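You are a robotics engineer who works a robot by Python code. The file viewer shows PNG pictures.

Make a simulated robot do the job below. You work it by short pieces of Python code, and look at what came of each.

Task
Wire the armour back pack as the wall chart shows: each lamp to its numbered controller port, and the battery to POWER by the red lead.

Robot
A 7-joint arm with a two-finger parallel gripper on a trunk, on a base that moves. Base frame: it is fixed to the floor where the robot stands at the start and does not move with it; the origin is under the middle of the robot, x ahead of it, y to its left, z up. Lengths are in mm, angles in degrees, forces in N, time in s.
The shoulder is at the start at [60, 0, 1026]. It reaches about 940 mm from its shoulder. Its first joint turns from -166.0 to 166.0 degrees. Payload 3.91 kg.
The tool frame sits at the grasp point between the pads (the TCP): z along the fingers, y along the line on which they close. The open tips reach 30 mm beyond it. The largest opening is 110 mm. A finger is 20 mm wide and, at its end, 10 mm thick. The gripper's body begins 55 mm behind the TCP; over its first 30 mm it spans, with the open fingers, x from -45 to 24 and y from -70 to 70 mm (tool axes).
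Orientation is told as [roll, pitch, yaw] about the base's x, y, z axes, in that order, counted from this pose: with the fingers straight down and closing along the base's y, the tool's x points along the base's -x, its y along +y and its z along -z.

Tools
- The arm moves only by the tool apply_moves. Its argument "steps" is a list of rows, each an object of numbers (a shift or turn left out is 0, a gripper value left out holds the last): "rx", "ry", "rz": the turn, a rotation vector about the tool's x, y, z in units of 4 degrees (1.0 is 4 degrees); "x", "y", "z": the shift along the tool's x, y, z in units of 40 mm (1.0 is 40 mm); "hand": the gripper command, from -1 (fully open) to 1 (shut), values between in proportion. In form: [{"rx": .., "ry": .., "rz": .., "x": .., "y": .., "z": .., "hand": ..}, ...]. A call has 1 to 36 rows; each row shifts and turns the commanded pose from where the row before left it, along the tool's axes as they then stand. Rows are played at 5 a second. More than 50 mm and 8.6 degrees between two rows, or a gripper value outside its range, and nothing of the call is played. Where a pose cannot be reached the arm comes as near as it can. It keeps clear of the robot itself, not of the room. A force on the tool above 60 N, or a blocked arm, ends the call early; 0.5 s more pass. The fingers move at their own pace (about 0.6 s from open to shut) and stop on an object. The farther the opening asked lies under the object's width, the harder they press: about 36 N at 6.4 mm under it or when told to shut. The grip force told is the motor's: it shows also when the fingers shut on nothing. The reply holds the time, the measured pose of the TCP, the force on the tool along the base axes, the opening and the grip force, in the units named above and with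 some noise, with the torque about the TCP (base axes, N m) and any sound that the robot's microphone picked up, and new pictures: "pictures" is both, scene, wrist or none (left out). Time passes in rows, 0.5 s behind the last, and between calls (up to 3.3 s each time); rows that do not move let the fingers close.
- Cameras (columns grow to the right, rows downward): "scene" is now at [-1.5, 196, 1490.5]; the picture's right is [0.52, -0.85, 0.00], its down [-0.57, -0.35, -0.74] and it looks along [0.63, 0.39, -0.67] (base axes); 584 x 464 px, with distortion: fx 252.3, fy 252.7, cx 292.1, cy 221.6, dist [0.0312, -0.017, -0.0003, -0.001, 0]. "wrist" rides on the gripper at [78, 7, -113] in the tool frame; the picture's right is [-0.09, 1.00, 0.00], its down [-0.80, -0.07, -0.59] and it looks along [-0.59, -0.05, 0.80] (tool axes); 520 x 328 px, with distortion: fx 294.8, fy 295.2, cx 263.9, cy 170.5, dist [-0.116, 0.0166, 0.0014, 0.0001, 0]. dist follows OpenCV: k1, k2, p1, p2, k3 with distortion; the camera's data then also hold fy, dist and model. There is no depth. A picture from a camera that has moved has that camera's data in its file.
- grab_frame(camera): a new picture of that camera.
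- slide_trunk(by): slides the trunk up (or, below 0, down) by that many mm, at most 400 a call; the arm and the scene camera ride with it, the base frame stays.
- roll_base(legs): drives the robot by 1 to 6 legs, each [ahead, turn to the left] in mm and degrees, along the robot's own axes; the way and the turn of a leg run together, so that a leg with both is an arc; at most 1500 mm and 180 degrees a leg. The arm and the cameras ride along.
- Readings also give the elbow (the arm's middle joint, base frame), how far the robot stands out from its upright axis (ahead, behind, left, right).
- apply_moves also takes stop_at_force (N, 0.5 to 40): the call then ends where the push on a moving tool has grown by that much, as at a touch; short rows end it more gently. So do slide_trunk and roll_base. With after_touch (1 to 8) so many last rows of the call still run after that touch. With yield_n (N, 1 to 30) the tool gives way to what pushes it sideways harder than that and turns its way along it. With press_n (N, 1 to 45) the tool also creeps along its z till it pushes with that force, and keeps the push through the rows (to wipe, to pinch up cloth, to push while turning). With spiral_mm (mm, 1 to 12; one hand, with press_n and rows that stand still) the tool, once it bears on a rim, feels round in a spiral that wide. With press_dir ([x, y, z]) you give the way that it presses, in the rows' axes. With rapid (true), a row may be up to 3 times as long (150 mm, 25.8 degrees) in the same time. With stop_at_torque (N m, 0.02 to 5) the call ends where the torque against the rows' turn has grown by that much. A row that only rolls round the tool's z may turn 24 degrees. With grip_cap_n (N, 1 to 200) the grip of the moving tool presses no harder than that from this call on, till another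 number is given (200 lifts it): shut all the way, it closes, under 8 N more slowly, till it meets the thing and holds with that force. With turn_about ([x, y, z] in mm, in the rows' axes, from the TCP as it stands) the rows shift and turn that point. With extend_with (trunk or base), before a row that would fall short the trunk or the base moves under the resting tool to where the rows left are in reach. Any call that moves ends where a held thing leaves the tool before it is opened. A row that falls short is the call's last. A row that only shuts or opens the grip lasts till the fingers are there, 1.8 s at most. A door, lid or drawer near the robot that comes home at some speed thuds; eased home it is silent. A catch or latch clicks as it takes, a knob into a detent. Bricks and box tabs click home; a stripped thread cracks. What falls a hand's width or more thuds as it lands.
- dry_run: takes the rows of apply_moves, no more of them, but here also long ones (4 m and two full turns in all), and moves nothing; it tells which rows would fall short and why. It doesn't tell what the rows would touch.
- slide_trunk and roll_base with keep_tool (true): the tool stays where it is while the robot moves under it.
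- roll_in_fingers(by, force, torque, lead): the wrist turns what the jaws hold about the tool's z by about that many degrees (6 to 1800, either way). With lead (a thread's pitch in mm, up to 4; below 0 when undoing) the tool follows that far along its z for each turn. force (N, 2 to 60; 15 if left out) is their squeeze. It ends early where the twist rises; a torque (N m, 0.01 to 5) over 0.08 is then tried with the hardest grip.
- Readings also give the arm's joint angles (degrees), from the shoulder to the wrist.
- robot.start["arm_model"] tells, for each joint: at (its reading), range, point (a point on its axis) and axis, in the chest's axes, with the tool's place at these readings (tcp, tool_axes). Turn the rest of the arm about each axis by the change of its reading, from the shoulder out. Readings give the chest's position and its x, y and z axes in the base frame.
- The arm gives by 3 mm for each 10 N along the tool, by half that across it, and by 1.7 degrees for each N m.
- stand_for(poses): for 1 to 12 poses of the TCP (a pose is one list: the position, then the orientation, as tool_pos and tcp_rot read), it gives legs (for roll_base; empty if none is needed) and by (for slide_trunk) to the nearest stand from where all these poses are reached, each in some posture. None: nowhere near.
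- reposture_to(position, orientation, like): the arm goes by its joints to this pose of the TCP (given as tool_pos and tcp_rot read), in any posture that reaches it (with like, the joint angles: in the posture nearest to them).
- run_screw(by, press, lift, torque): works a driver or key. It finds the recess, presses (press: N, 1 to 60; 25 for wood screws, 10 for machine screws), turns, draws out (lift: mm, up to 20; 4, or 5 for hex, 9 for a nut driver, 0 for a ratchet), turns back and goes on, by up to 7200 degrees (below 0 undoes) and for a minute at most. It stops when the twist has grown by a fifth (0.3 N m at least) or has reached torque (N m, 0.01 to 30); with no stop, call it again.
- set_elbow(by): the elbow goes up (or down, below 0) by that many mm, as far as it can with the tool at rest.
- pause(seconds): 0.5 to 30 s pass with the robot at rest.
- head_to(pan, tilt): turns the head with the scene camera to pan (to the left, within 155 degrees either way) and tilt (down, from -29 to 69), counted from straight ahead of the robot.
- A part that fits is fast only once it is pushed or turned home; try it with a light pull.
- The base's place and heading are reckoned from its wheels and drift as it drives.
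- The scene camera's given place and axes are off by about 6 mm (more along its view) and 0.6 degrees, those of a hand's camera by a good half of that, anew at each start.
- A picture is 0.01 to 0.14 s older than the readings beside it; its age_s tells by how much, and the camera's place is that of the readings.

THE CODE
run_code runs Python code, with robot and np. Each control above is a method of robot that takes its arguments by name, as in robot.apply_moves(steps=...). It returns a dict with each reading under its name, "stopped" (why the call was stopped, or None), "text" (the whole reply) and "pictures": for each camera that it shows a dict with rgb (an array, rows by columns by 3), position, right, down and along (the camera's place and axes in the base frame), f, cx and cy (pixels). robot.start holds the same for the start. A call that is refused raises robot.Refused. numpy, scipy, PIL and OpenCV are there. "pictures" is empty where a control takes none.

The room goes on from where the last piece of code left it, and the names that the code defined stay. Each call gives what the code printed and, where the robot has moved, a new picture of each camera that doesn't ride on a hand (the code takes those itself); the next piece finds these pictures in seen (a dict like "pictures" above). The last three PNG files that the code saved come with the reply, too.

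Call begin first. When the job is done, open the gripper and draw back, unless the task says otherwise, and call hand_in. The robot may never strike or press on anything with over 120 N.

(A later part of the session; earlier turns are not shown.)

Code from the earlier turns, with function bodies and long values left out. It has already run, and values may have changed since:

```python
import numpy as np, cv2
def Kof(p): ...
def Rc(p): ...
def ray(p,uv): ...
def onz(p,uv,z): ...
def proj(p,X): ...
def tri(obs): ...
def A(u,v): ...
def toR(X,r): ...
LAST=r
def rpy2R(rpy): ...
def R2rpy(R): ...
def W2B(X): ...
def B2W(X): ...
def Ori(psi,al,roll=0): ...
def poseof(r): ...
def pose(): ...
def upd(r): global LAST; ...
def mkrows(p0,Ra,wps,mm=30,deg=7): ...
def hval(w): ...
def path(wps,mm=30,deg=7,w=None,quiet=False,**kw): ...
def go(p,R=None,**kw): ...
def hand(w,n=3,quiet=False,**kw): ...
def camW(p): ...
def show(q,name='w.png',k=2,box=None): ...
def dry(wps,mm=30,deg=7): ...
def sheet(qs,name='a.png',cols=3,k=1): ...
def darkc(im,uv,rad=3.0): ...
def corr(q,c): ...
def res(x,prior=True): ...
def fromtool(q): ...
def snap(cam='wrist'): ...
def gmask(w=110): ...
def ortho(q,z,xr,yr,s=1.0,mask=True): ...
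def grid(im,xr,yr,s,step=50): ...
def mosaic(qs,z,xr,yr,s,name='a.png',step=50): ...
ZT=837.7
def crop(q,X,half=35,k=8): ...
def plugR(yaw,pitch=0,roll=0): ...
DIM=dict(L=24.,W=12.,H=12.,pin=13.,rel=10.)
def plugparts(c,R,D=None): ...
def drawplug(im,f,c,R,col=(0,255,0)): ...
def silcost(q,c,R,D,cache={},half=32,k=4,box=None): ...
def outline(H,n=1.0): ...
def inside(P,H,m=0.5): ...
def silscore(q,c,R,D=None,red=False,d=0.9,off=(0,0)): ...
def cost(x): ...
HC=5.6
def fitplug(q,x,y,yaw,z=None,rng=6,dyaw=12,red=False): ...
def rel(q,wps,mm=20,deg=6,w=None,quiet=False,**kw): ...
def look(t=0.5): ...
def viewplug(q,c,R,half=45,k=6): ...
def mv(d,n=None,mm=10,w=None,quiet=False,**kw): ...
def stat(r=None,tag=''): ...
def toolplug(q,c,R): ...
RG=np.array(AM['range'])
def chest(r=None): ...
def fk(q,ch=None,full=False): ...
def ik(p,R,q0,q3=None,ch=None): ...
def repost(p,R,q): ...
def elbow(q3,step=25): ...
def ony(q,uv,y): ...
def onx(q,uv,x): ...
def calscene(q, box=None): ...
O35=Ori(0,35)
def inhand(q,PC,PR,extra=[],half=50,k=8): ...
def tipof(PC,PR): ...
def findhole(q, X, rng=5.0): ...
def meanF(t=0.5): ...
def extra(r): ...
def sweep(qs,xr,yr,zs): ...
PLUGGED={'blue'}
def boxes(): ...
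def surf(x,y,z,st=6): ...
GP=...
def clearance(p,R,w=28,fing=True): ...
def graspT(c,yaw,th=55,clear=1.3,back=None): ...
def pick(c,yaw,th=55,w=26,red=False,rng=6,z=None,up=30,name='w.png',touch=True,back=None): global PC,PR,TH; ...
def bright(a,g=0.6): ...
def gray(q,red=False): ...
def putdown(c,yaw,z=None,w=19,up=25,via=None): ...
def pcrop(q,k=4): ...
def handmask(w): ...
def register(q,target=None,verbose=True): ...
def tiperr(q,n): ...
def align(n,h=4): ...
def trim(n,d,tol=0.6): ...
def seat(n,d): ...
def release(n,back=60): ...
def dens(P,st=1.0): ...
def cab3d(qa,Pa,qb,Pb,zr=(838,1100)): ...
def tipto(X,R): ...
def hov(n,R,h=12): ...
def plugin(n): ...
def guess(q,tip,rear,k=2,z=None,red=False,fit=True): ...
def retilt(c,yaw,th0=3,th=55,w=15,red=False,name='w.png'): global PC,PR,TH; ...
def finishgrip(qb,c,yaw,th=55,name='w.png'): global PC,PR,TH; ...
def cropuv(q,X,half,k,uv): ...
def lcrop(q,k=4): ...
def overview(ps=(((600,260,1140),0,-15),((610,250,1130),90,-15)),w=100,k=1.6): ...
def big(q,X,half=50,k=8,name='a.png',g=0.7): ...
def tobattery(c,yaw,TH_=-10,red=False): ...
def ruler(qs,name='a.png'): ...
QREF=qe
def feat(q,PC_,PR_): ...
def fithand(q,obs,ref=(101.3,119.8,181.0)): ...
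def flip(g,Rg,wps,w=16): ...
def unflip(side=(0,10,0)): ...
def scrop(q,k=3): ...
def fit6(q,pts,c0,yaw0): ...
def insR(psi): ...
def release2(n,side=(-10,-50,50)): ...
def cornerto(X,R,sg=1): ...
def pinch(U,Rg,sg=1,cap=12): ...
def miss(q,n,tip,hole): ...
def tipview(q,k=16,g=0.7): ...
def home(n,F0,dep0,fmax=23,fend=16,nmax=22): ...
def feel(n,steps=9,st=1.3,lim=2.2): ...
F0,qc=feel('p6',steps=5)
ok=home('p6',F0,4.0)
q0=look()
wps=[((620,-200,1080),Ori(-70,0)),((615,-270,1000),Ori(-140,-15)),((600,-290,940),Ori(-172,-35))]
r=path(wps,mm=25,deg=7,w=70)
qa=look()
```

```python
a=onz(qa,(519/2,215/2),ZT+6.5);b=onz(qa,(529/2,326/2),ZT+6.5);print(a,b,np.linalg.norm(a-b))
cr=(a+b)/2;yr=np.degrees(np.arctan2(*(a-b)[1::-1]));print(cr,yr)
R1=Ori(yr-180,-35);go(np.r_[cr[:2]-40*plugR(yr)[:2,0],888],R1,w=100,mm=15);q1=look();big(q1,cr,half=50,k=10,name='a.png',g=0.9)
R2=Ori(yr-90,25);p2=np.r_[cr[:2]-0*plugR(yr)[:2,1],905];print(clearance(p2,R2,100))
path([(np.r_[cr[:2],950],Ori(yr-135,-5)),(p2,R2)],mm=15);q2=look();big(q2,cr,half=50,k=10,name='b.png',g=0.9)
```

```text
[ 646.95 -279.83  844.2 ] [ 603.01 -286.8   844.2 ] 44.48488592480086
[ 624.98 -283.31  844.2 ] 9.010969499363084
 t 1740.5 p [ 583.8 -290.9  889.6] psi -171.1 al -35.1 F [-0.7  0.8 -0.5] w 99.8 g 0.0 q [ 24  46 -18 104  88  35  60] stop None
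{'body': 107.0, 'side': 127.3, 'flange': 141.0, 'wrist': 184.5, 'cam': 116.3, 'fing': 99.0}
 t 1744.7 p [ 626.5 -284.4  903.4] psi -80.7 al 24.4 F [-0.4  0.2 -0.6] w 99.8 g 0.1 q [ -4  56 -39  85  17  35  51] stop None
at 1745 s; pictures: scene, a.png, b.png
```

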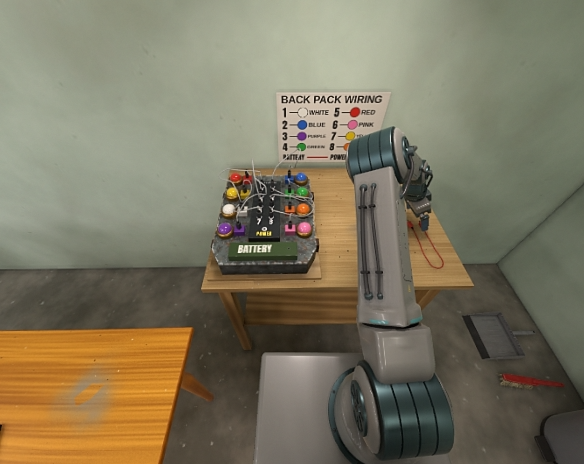

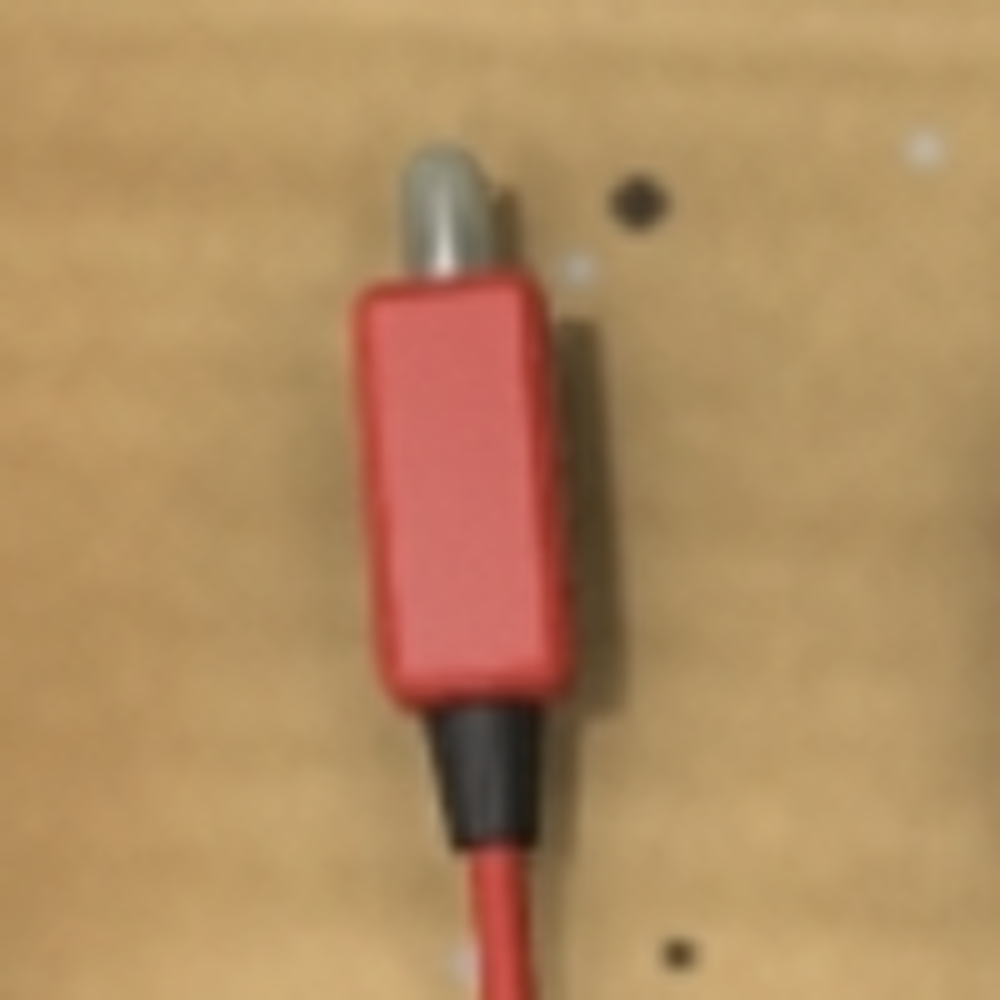

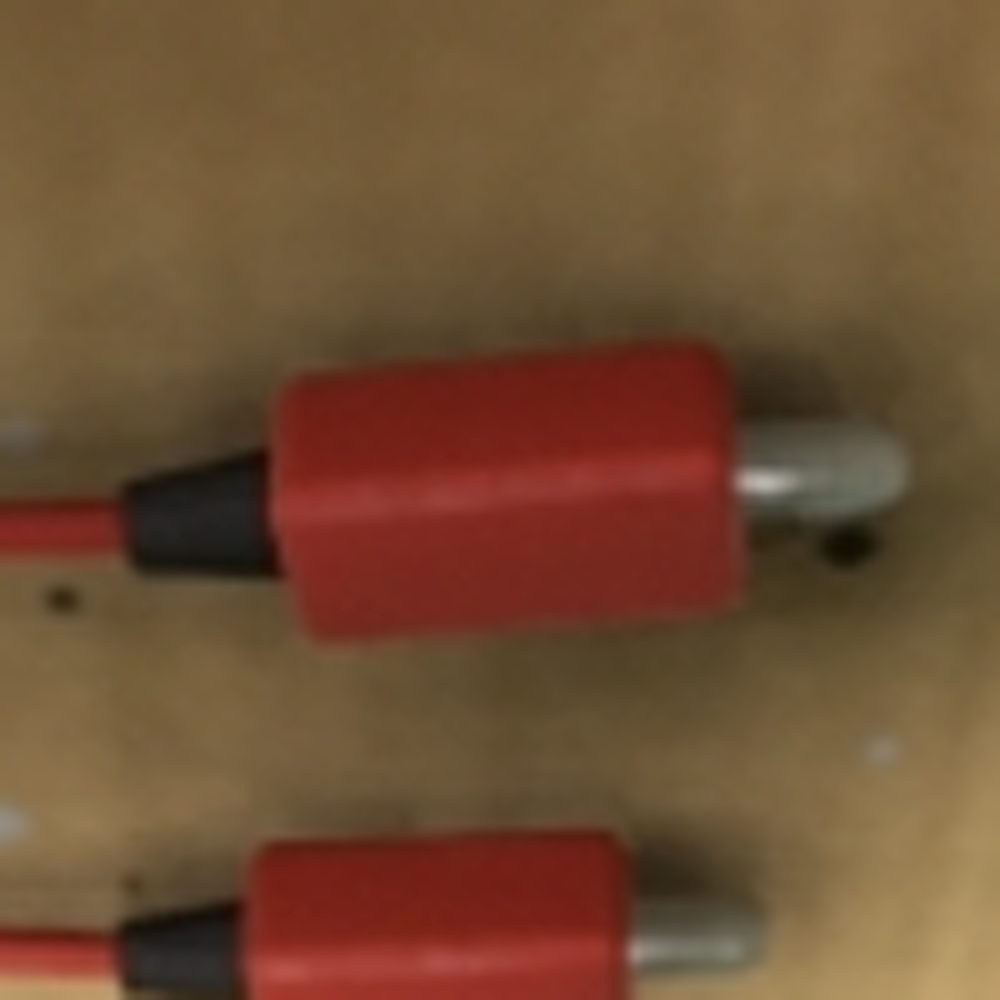

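```python
DIMG=dict(DIM);HCG=HC
DIM.update(L=26.0,W=12.4,H=12.4,pin=9.8,rel=8.6,r=2.75);HC=6.1
def plugparts(c,R,D=None):
    D=D or DIM;L,W,H=D['L'],D['W'],D['H'];e=1.2;pr=D.get('r',1.75)
    box=[]
    for sx in(-1,1):
        for sy in(-1,1):
            for sz in(-1,1):
                box+=[(sx*L/2,sy*(W/2-e),sz*(H/2-e)),(sx*(L/2-e),sy*W/2,sz*(H/2-e)),(sx*(L/2-e),sy*(W/2-e),sz*H/2)]
    t=np.linspace(0,2*np.pi,12,endpoint=False)
    ring=lambda x,r:[(x,r*np.cos(a),r*np.sin(a)) for a in t]
    rel=ring(-L/2,3.9)+ring(-L/2-D['rel'],2.6)
    pin=ring(L/2,pr)+ring(L/2+D['pin']-pr,pr)+ring(L/2+D['pin']-pr*.3,pr*.7)+ring(L/2+D['pin'],.3)
    return [np.array(c)+np.array(a)@R.T for a in(box,rel,pin)]
ims=[]
for qq in(q1,q2):
    c,yaw,sc=fitplug(qq,cr[0],cr[1],yr,rng=4.5,dyaw=6,red=True);print(c,yaw,sc);ims.append(viewplug(qq,c,plugR(yaw),50,8))
sheet(ims,'a.png',cols=2)
```

```text
[ 625.19 -281.    843.8 ] 9.172442477952611 31.76783392778178
[ 624.91 -282.75  843.8 ] 8.577489597918037 31.053194172214813
at 1745 s; pictures: a.png
```

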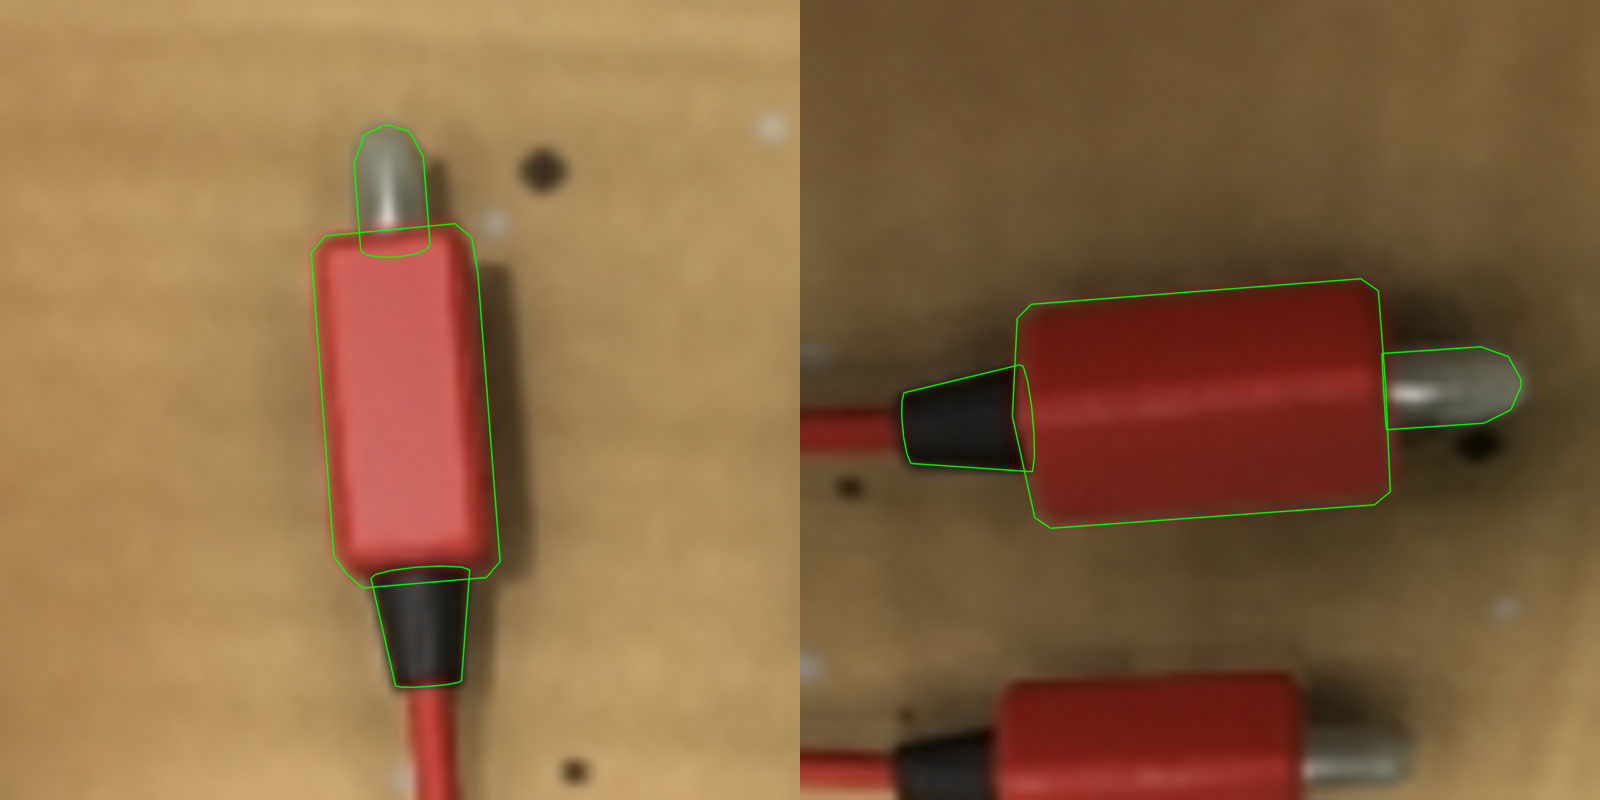

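```python
DIM.update(W=12.0,H=12.0,pin=10.0);HC=5.9
c=np.array([625.1,-281.8,ZT+HC]);yaw=9.0
gp,gR=graspT(c,yaw,55)
wps=[(np.r_[cr[:2],955],Ori(-120,-5)),(gp+[0,0,70],Ori(-171,-45))]
print(dry(wps+[(gp+[0,0,30],gR),(gp,gR)]))
path(wps,mm=15,w=24)
qd=pick(c,yaw,th=55,w=24,red=True)
stat();ruler([QREF,qd])
```

```text
every row is in reach
 t 1749.0 p [ 603.  -283.   934.4] psi -171.1 al -44.9 F [-0.1  0.8 -0.1] w 23.6 g 0.0 q [ 27  42 -14 106  97  38  51] stop None
clear {'body': 39.2, 'side': 22.0, 'flange': 51.9, 'wrist': 71.2, 'cam': 135.6, 'fing': 99.0}
fit [ 625.35 -279.8   843.6 ] 9.2 32
fit [ 627.5  -283.45  843.6 ] 9.2 14
touch True [-2.89 -0.55  0.55]
 t 1756.4 p [ 603.7 -287.9  866.3] psi -170.8 al -54.9 F [0.5 0.3 0.1] w 10.5 g 35.9 q [ 32  53 -10 105 116  49  29] stop None
    ['mean force: [-0.17, -0.05, 0.19]']
 t 1757.8 p [ 603.5 -288.2  878.2] psi -170.8 al -54.9 F [-0.4 -0.5  0.9] w 10.5 g 36.1 q [ 32  52 -10 106 115  48  30] stop None
    ['mean force: [-0.1, -0.07, -0.41]']
at 1758 s; pictures: scene, w.png, a.png
```

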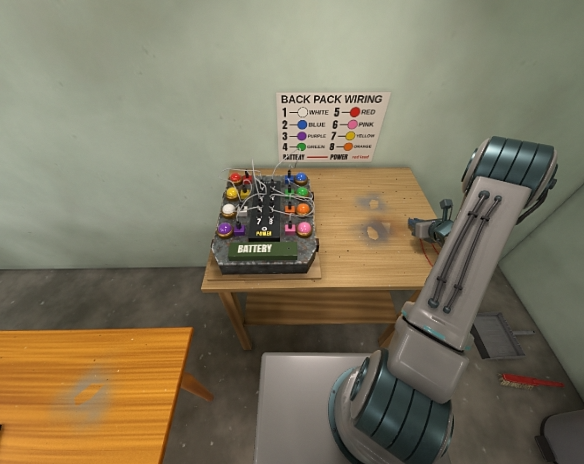

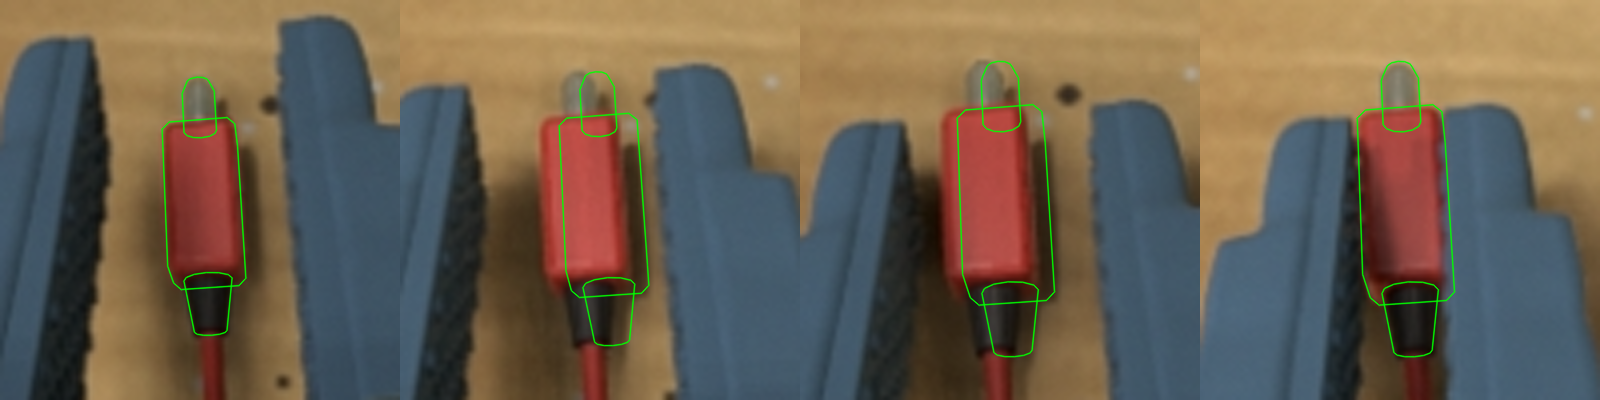

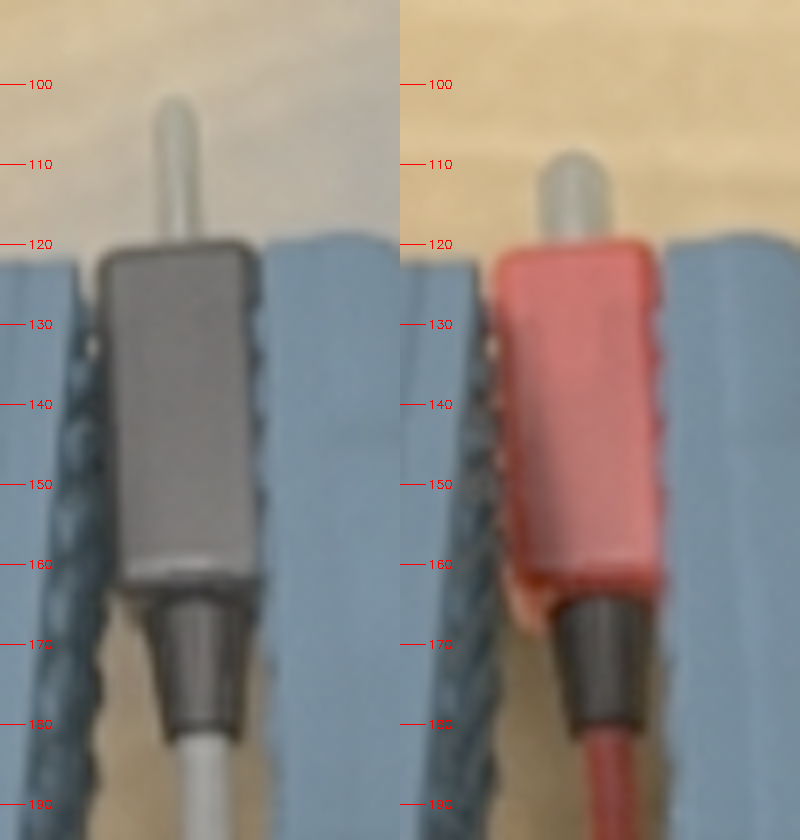

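```python
DIM.clear();DIM.update(DIMG);HC=HCG
PC,PR=fithand(qd,(101.1,119.6,180.7))
DIM.update(pin=10.2,r=2.75)
def gray(q,red=False):
    key='h2' if red else 'h0'
    if key not in q:
        a=q['rgb'].astype('f');g=np.minimum(a.max(2),135)
        if red: g=np.minimum(g,25+110*np.clip((a[:,:,1]/(a[:,:,0]+1)-0.48)/0.25,0,1))
        q[key]=70*np.log(g+8)
    return q[key]
sheet([inhand(qd,PC,PR,half=55,k=6)],'a.png',cols=1)
go((605,-270,960),Ori(-160,-40),mm=15)
wps=[((595,-220,1040),Ori(-110,-10)),((600,-150,1130),Ori(-50,20)),((620,-80,1220),O35),((630,-25,1222),O35)]
print(dry(wps))
r=path(wps,mm=15,deg=6);q=look(1.0);s=snap('scene');sheet([scrop(s,3)],'s.png',cols=1);show(q,'w.png',1.6)
```

```text
hand [ 0.15  0.07 -0.02] [ 0.04 -0.09  0.05  0.02 -0.03]
 t 1759.3 p [ 604.  -268.2  961. ] psi -160.2 al -40.1 F [ 0.  -0.3 -0.1] w 10.5 g 35.4 q [ 24  40 -17 101  78  43  62] stop None
every row is in reach
 t 1766.9 p [ 633.2  -26.9 1223.3] psi -0.1 al 34.7 F [-0.4  0.1 -0.7] w 10.5 g 36.0 q [-4 12 -9 96  7 38 -8] stop None
at 1768 s; pictures: scene, a.png, s.png, w.png
```

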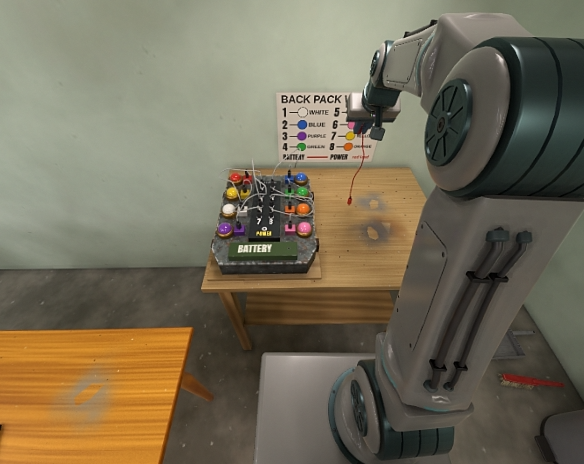

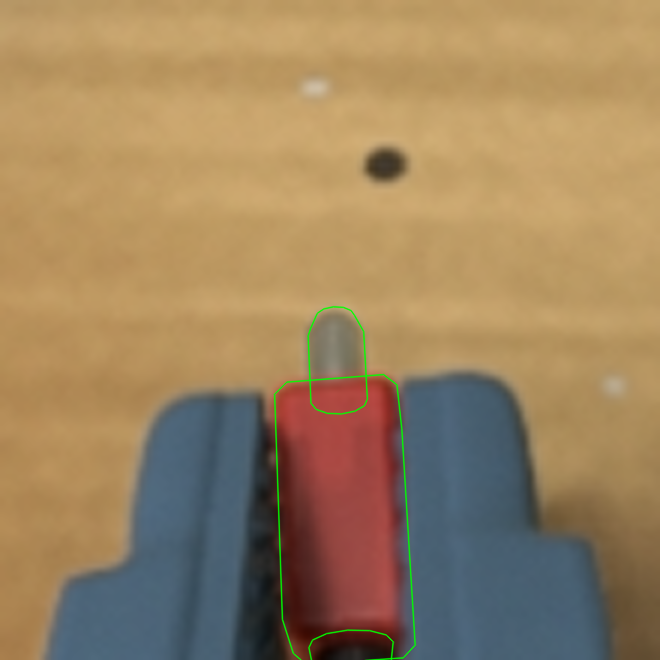

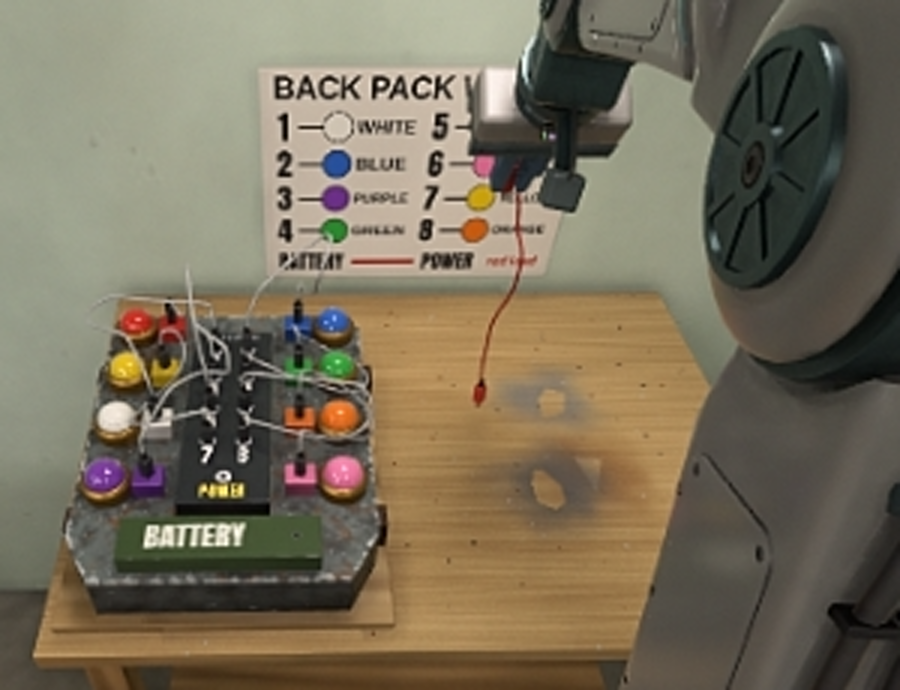

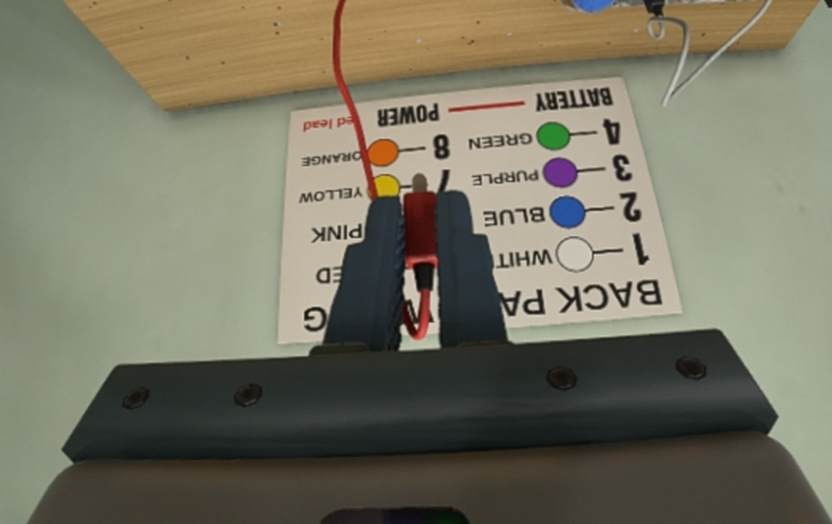

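```python
DIM.update(pin=9.8)
wps=[((620,-12,1190),O35),((570,-12,1160),Ori(0,30)),((500,-12,1105),Ori(0,12)),((420,-8,1030),Ori(0,-15)),((355,-5,965),Ori(0,-40)),((300,0,940),Ori(0,-50))]
print(dry(wps))
r=path(wps,mm=12,deg=6)
RI=insR(-60);print(hov('bat',RI),clearance(hov('bat',RI,-10),RI,18))
wps=[((370,10,990),Ori(-5,-30)),((425,90,1030),Ori(-30,0)),((430,160,1030),Ori(-60,25))]
print(dry(wps+[(hov('bat',RI,12),RI),(hov('bat',RI,-10),RI)]))
r=path(wps,mm=15,deg=6);q=look(.5);s=snap('scene');sheet([scrop(s,3)],'s.png',cols=1);show(q,'w.png',1.6)
```

```text
every row is in reach
 t 1778.6 p [297.2  -2.4 938.7] psi 0.0 al -50.0 F [ 0.6  0.4 -0.1] w 10.5 g 35.0 q [ -8  34  -9 127   4  70  -5] stop None
[433.67 181.72 997.64] {'body': 63.8, 'side': 93.0, 'flange': 93.2, 'wrist': 129.7, 'cam': 67.2, 'fing': 3.8}
every row is in reach
 t 1783.2 p [ 432.   161.6 1029.5] psi -59.8 al 25.4 F [ 0.7 -0.1 -0.8] w 10.5 g 37.1 q [-51  17 -17 121 -28  48 115] stop None
at 1784 s; pictures: scene, s.png, w.png
```

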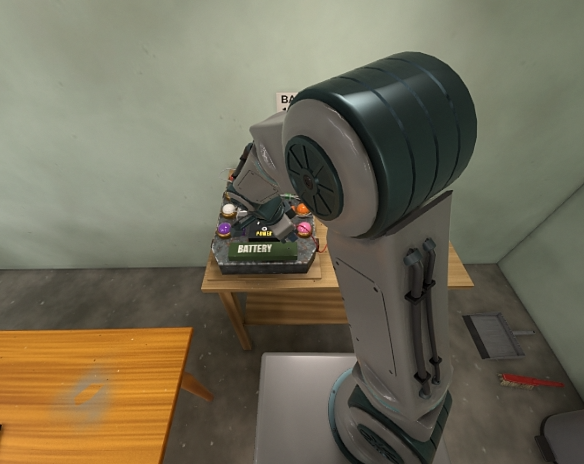

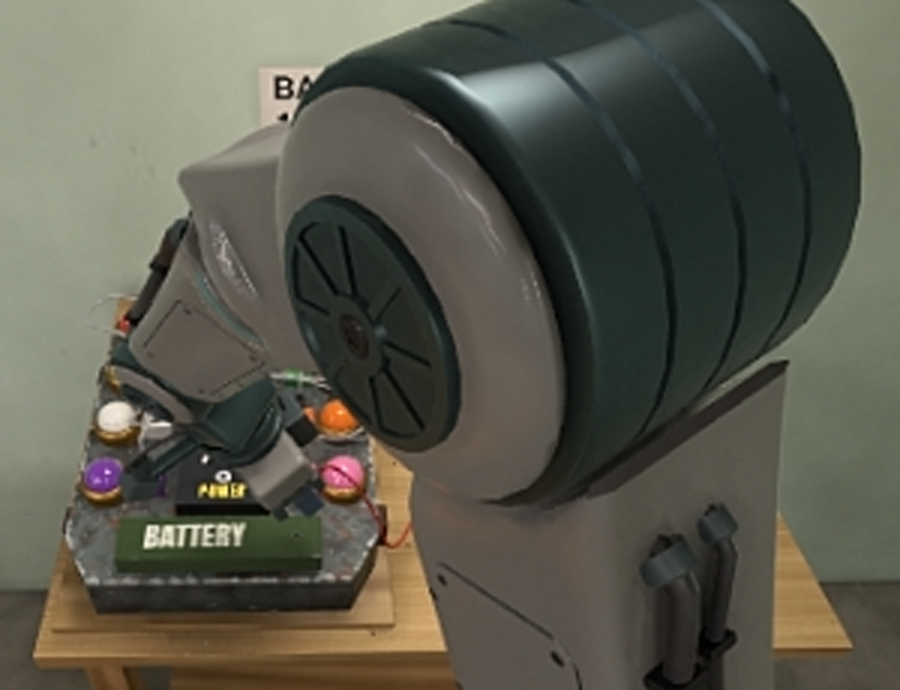

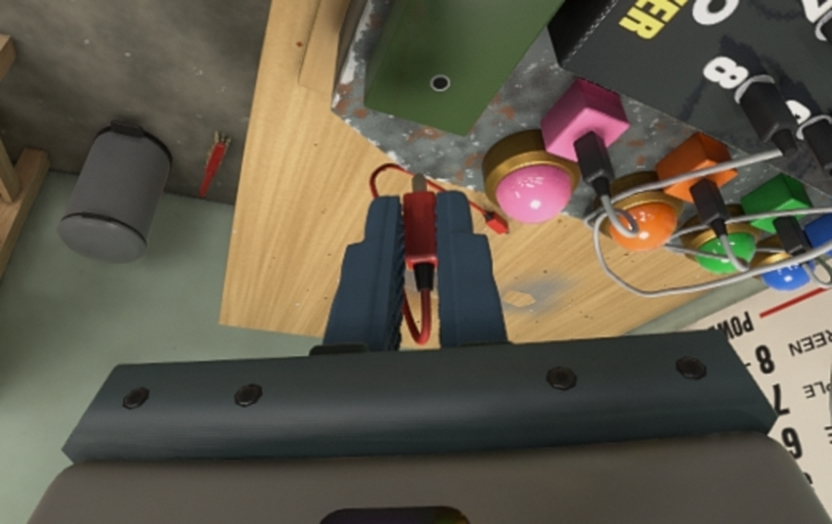

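```python
r=path([(hov('bat',RI,14),RI)],mm=8,deg=4,stop_at_force=3.5)
PLUGGED.add('P')
d=align('bat');d=trim('bat',d)
mv([0.75,-1.3,0],quiet=True)
F0,qc=feel('bat',steps=int(np.ceil((-d[2]+4)/1.3)))
PLUGGED.discard('P')
```

```text
t 1785.6 p [432.6 181.7 999.8] psi -59.9 al 34.6 F [-0.1  0.6 -0.8] w 10.5 g 36.6 q [-58  24 -18 120 -36  49 127] stop None
reg [ 0.4   0.57 -0.48  0.01 -0.01  0.  ] {'bat': 0.0}
err [  0.56  -1.66 -14.06]
reg [ 1.47  1.35 -0.92  0.03 -0.02  0.01] {'bat': 0.0}
err [-1.78  0.69 -3.65]
trim [ 2.24 -0.25 -4.23]
trim [-0.62 -0.85 -3.9 ]
trim [-1.03  0.65 -3.22]
trim [ 1.49 -0.06 -3.99]
[ 0.51 -0.31  0.14] [433.14 180.03 989.1 ]
[ 0.41 -0.47 -0.51] [433.63 178.93 986.9 ]
[ 0.5  -0.23 -0.22] [433.37 179.44 986.5 ]
[ 2.01 -1.14  1.28] [434.61 179.04 984.6 ]
[ 2.59 -1.48  1.93] [433.92 180.52 983.5 ]
[ 2.95 -1.08  2.61] [432.74 179.11 984.1 ]
at 1799 s; pictures: scene, w.png, a.png
```

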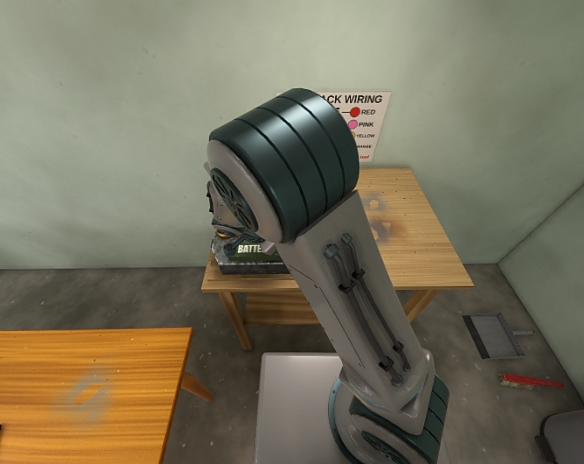

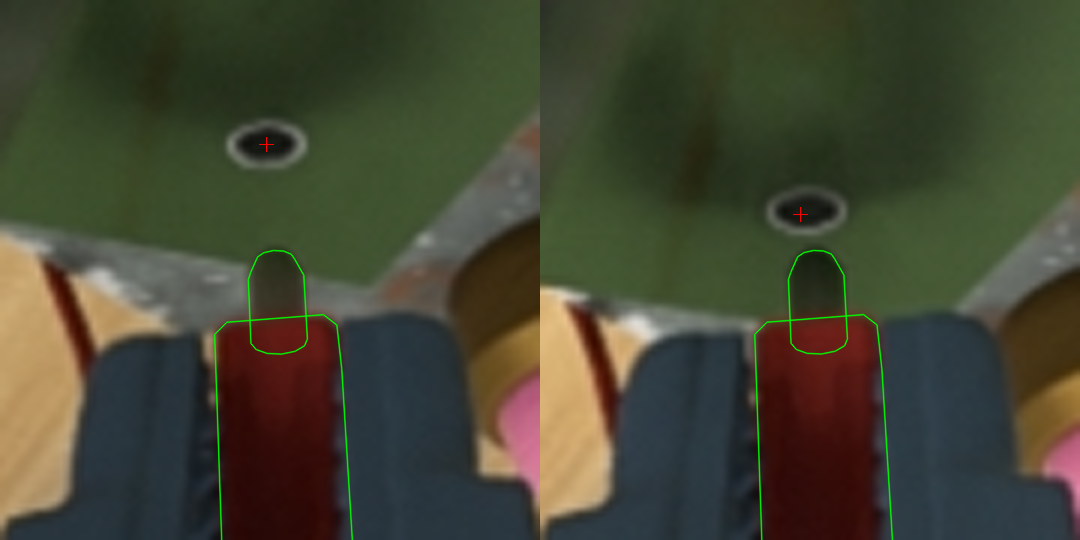

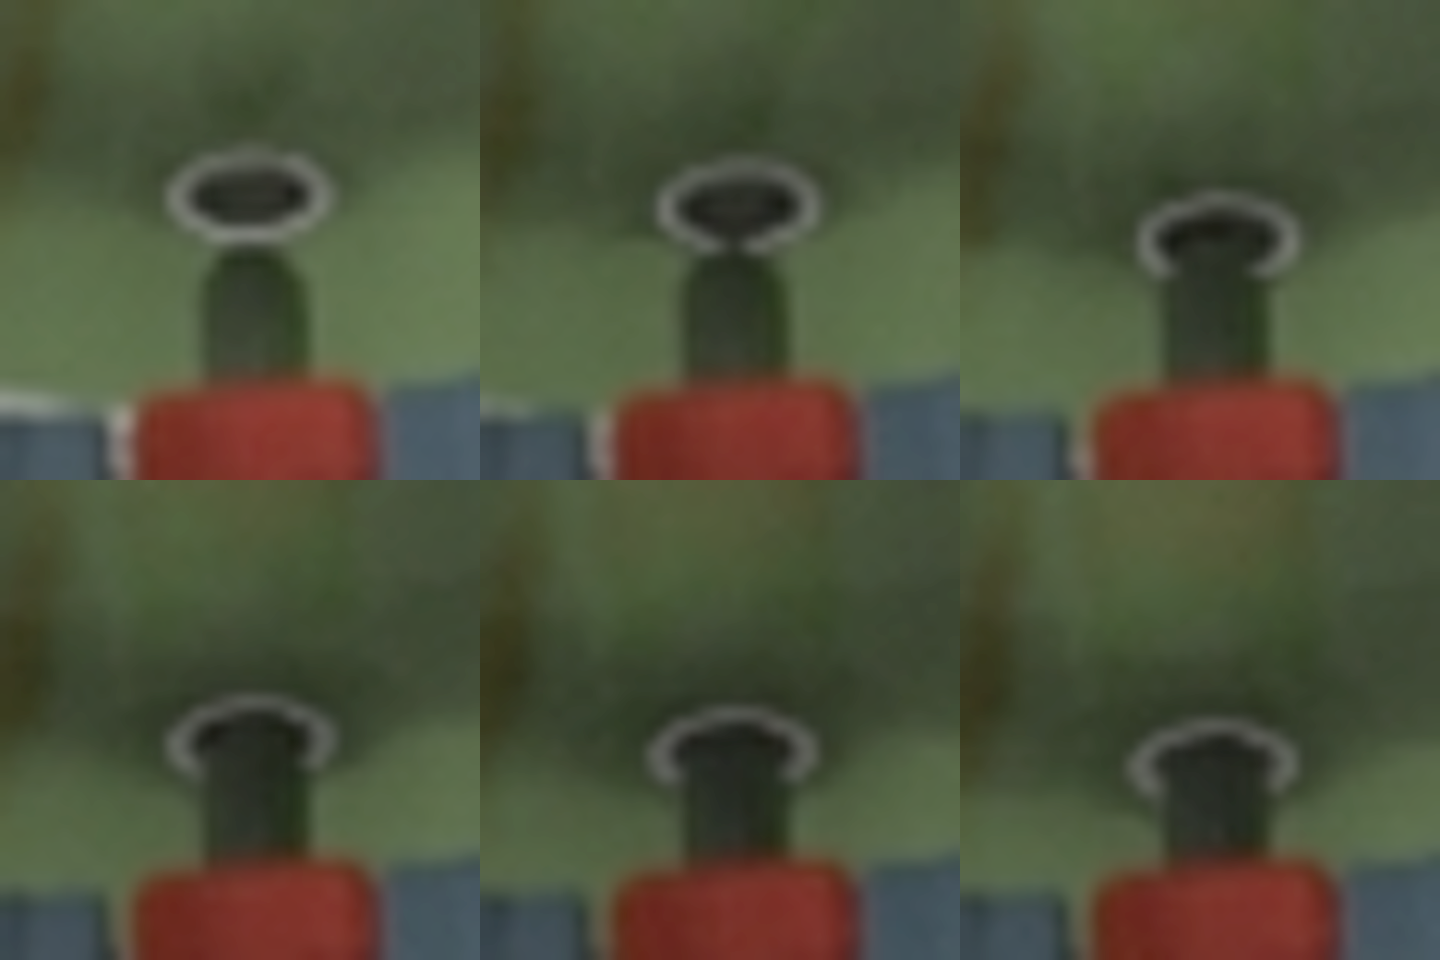

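```python
mv([0.8,-0.3,0],quiet=True)
ok=home('bat',F0,2.0);print(ok)
if ok:
    PLUGGED.add('bat');hand(18,quiet=True)
    r=mv(-pose()[1][:,2]*45,mm=8,stop_at_force=4)
    q=look();show(q,'a.png',1.6)
```

```text
4 ['heard: snap'] [ 0.81 -0.22  8.96]
[(3.6, 5.4), (4.7, 7.5), (5.4, 10.8), (8.9, 8.9), (10.4, 9.0), (11.0, 11.3), (11.0, 14.3), (11.0, 17.1)] [ 0.79  1.73 17.13]
pull [-0.13  1.61 -2.88] depth 10.7
True
 t 1812.6 p [ 421.1  201.5 1011.3] psi -60.0 al 34.9 F [ 0.2  0.2 -0.4] w 17.6 g 0.0 q [-60  23 -17 119 -35  53 128] stop None
at 1813 s; pictures: scene, w.png, a.png
```

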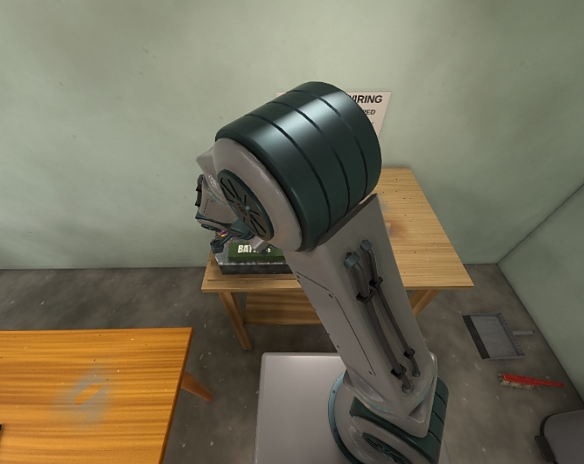

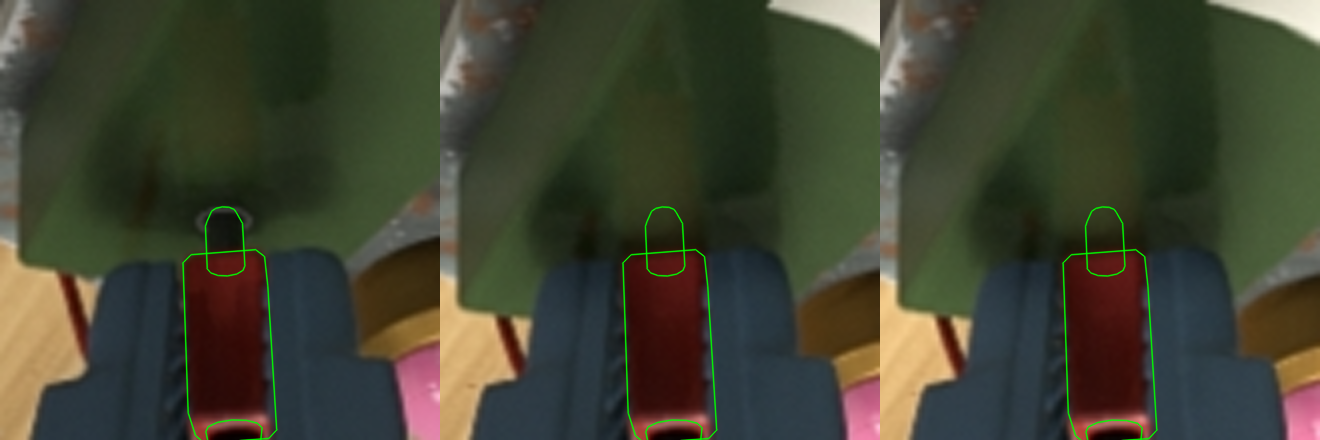

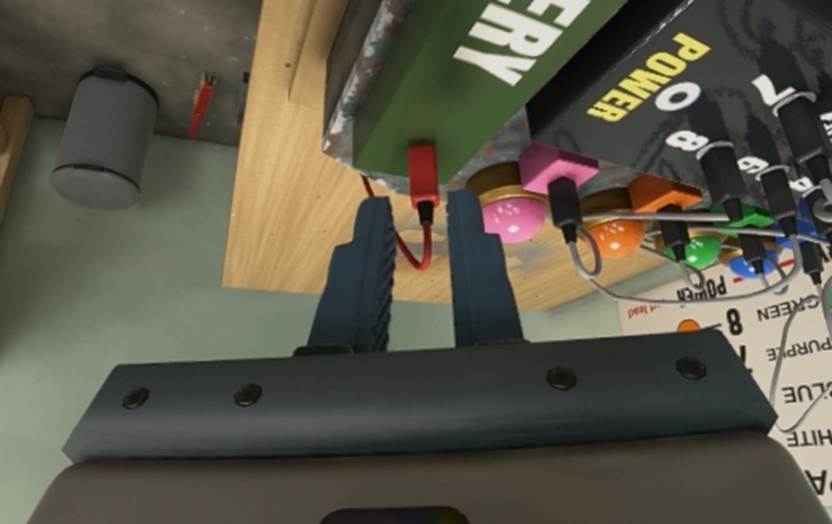

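```python
wps=[((440,195,1070),Ori(-50,15)),((500,130,1110),Ori(-15,0)),((570,40,1105),Ori(20,0))]
print(dry(wps));r=path(wps,mm=20,deg=6)
elbow(-15)
wps=[((600,-20,1090),Ori(90,0)),((600,-25,1020),Ori(160,-25)),((605,-28,945),Ori(180,-35))]
print(dry(wps))
r=path(wps,mm=25,deg=7,w=36);q=look();show(q,'w.png',2);s=snap('scene');sheet([scrop(s,3)],'s.png',cols=1)
```

```text
every row is in reach
 t 1817.0 p [ 570.5   39.3 1105.1] psi 19.9 al -0.1 F [ 0.1 -0.   0.4] w 17.6 g 0.1 q [ -9  23  -5  93   2  64 -18] stop None
 t 1817.7 p [ 570.6   39.  1104.2] psi 19.9 al -0.1 F [ 0.1  0.7 -0.1] w 17.6 g 0.1 q [-14  23 -12  93   6  64 -20] stop None
every row is in reach
 t 1823.4 p [606.  -27.2 944.8] psi -179.7 al -34.9 F [-0.1 -0.2 -0.6] w 35.9 g 0.0 q [  -3   31   -7  120  -42   -8 -140] stop None
at 1824 s; pictures: scene, w.png, s.png
```

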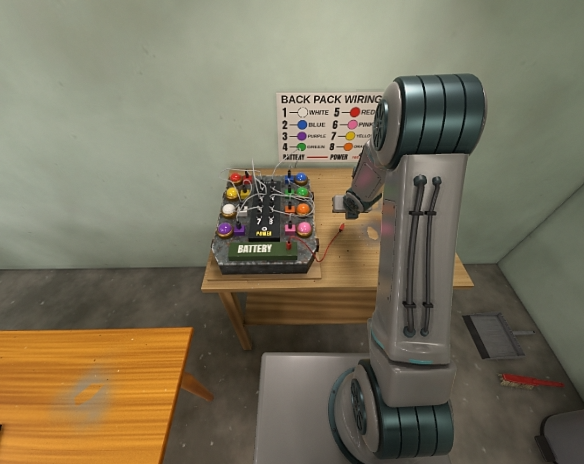

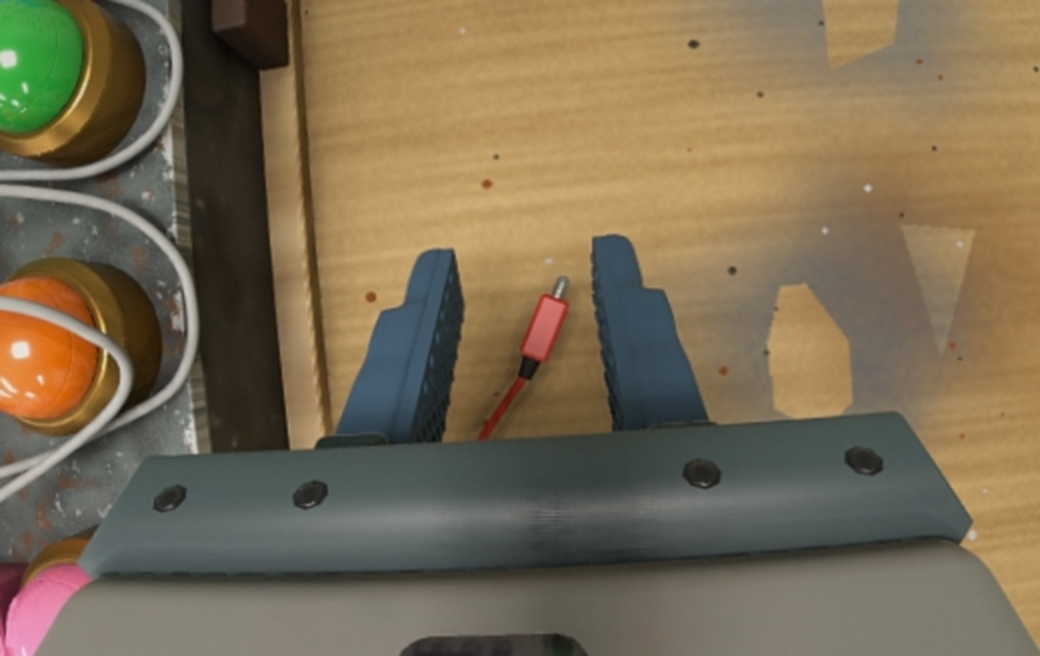

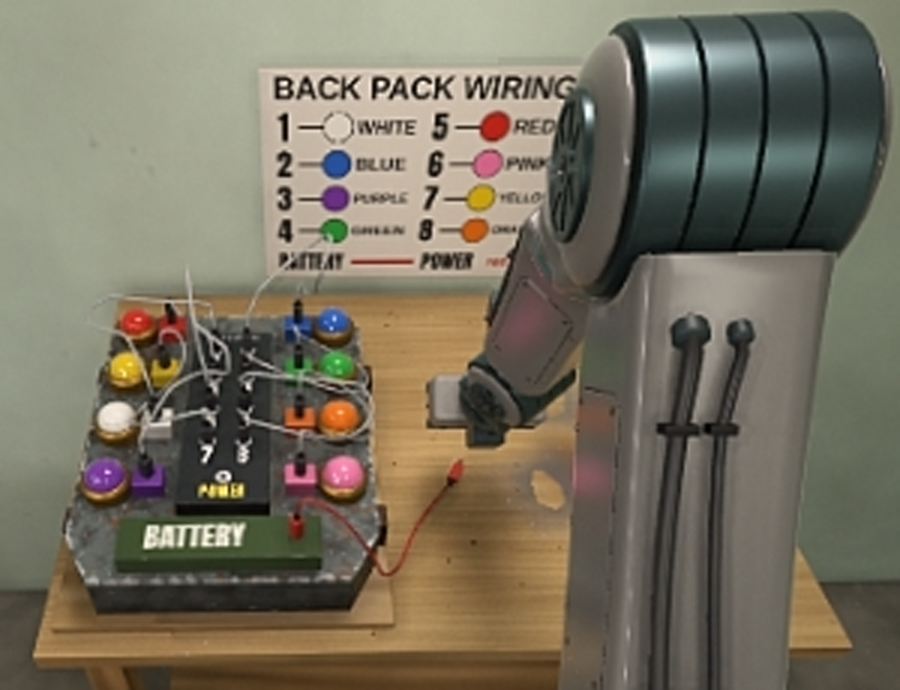

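```python
c,yaw=guess(q,(564,276),(524,377),k=2,red=True)
for th in(55,50,45):
    gp,gR=graspT(c,yaw,th);print(th,gp,clearance(gp,gR,22),ik(gp,gR,np.array(LAST['joint angles'])))
print({k:(v.min(0),v.max(0)) for k,v in GP.items()})
sheet([viewplug(q,c,plugR(yaw),50,6)],'a.png',cols=1)
```

```text
len 44.4 [605.13 -27.32 843.3 ] -25.6
[607.55 -28.76 843.3 ] -26.1 71
55 [588.21 -18.74 865.05] {'body': -4.1, 'side': 11.6, 'flange': -4.9, 'wrist': -3.1, 'cam': 82.8, 'fing': 45.7} (array([ -41.33,   55.68,  -37.25,  126.45,   21.37,  -34.67, -147.3 ]), np.float64(0.00021424823481752285))
50 [590.31 -19.76 866.56] {'body': 0.5, 'side': 13.7, 'flange': 0.3, 'wrist': 12.1, 'cam': 92.5, 'fing': 49.8} (array([ -41.63,   54.47,  -39.71,  125.22,   12.64,  -27.94, -140.96]), np.float64(0.00020340495813480307))
45 [592.53 -20.85 867.85] {'body': 5.7, 'side': 16.3, 'flange': 7.6, 'wrist': 16.9, 'cam': 101.3, 'fing': 54.5} (array([ -39.82,   52.36,  -39.68,  123.56,    4.  ,  -21.93, -135.86]), np.float64(0.00019140276235947497))
{'body': (array([ -24.,  -68., -100.]), array([ 24.,  68., -55.])), 'side': (array([ -45.,  -26., -100.]), array([-24.,  26., -55.])), 'flange': (array([ -40.,  -40., -150.]), array([  40.,   40., -100.])), 'wrist': (array([ -55.,  -55., -255.]), array([  55.,   55., -155.])), 'cam': (array([  60.,  -12., -145.]), array([ 105.,   26., -103.]))}
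at 1824 s; pictures: a.png
```

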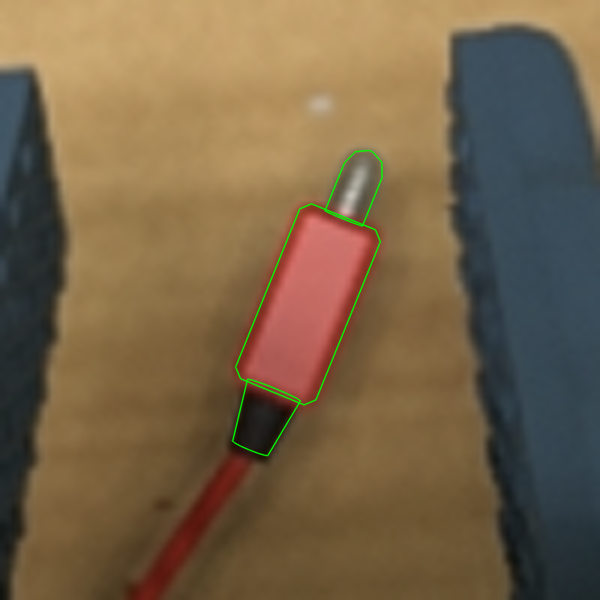

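```python
print(RG[3])
for cc,yy in(((604,-36),3),):
    gp,gR=graspT(np.r_[cc,ZT+HC],yy,55);print(clearance(gp,gR,22),ik(gp,gR,np.array(LAST['joint angles'])))
gp,gR=graspT(c,yaw,20);print(clearance(gp,gR,22),dry([(gp+[0,0,30],gR),(gp,gR)]))
qd=pick(c,yaw,th=20,w=22,red=True)
putdown((604,-38),8,w=22,up=30)
go((600,-36,925),Ori(183,-38),w=36,mm=12);q=look();show(q,'a.png',2)
```

```text
[  2. 147.]
{'body': 35.6, 'side': 22.0, 'flange': 51.9, 'wrist': 67.7, 'cam': 114.2, 'fing': 76.0} (array([  -8.71,   47.77,  -17.28,  130.71,  -15.09,  -54.58, -164.07]), np.float64(0.00014837092033944714))
{'body': 27.8, 'side': 48.3, 'flange': 52.1, 'wrist': 52.9, 'cam': 128.8, 'fing': 66.6} every row is in reach
clear {'body': 27.8, 'side': 48.3, 'flange': 52.1, 'wrist': 52.9, 'cam': 128.8, 'fing': 66.6}
fit [606.8  -26.85 843.3 ] -25.9 61
fit [605.93 -27.4  843.3 ] -25.4 59
touch True [-0.3  -0.79  0.02]
 t 1831.9 p [599.8 -25.  872.2] psi 154.2 al -19.9 F [-0.3  0.2 -0.5] w 10.8 g 36.1 q [  -5   41   -5  111  -27   12 -127] stop None
    ['mean force: [-0.15, -0.19, 0.31]']
 t 1837.1 p [597.7 -39.2 871.5] psi -172.0 al -19.8 F [-0.  -0.4  0.3] w 10.8 g 36.1 q [  22   42   20  112  -44   11 -154] stop stopped in row 10: the force on the tool changed by as much as was asked; the commanded pose now lies on the row's line, as far along as the tool got
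down True [ 0.83 -0.47  0.62]
 t 1840.8 p [602.9 -36.4 924.1] psi -177.1 al -38.3 F [ 0.3  0.3 -0.6] w 36.0 g 0.1 q [  -3   34  -10  123  -36  -17 -148] stop None
at 1841 s; pictures: scene, w.png, a.png
```

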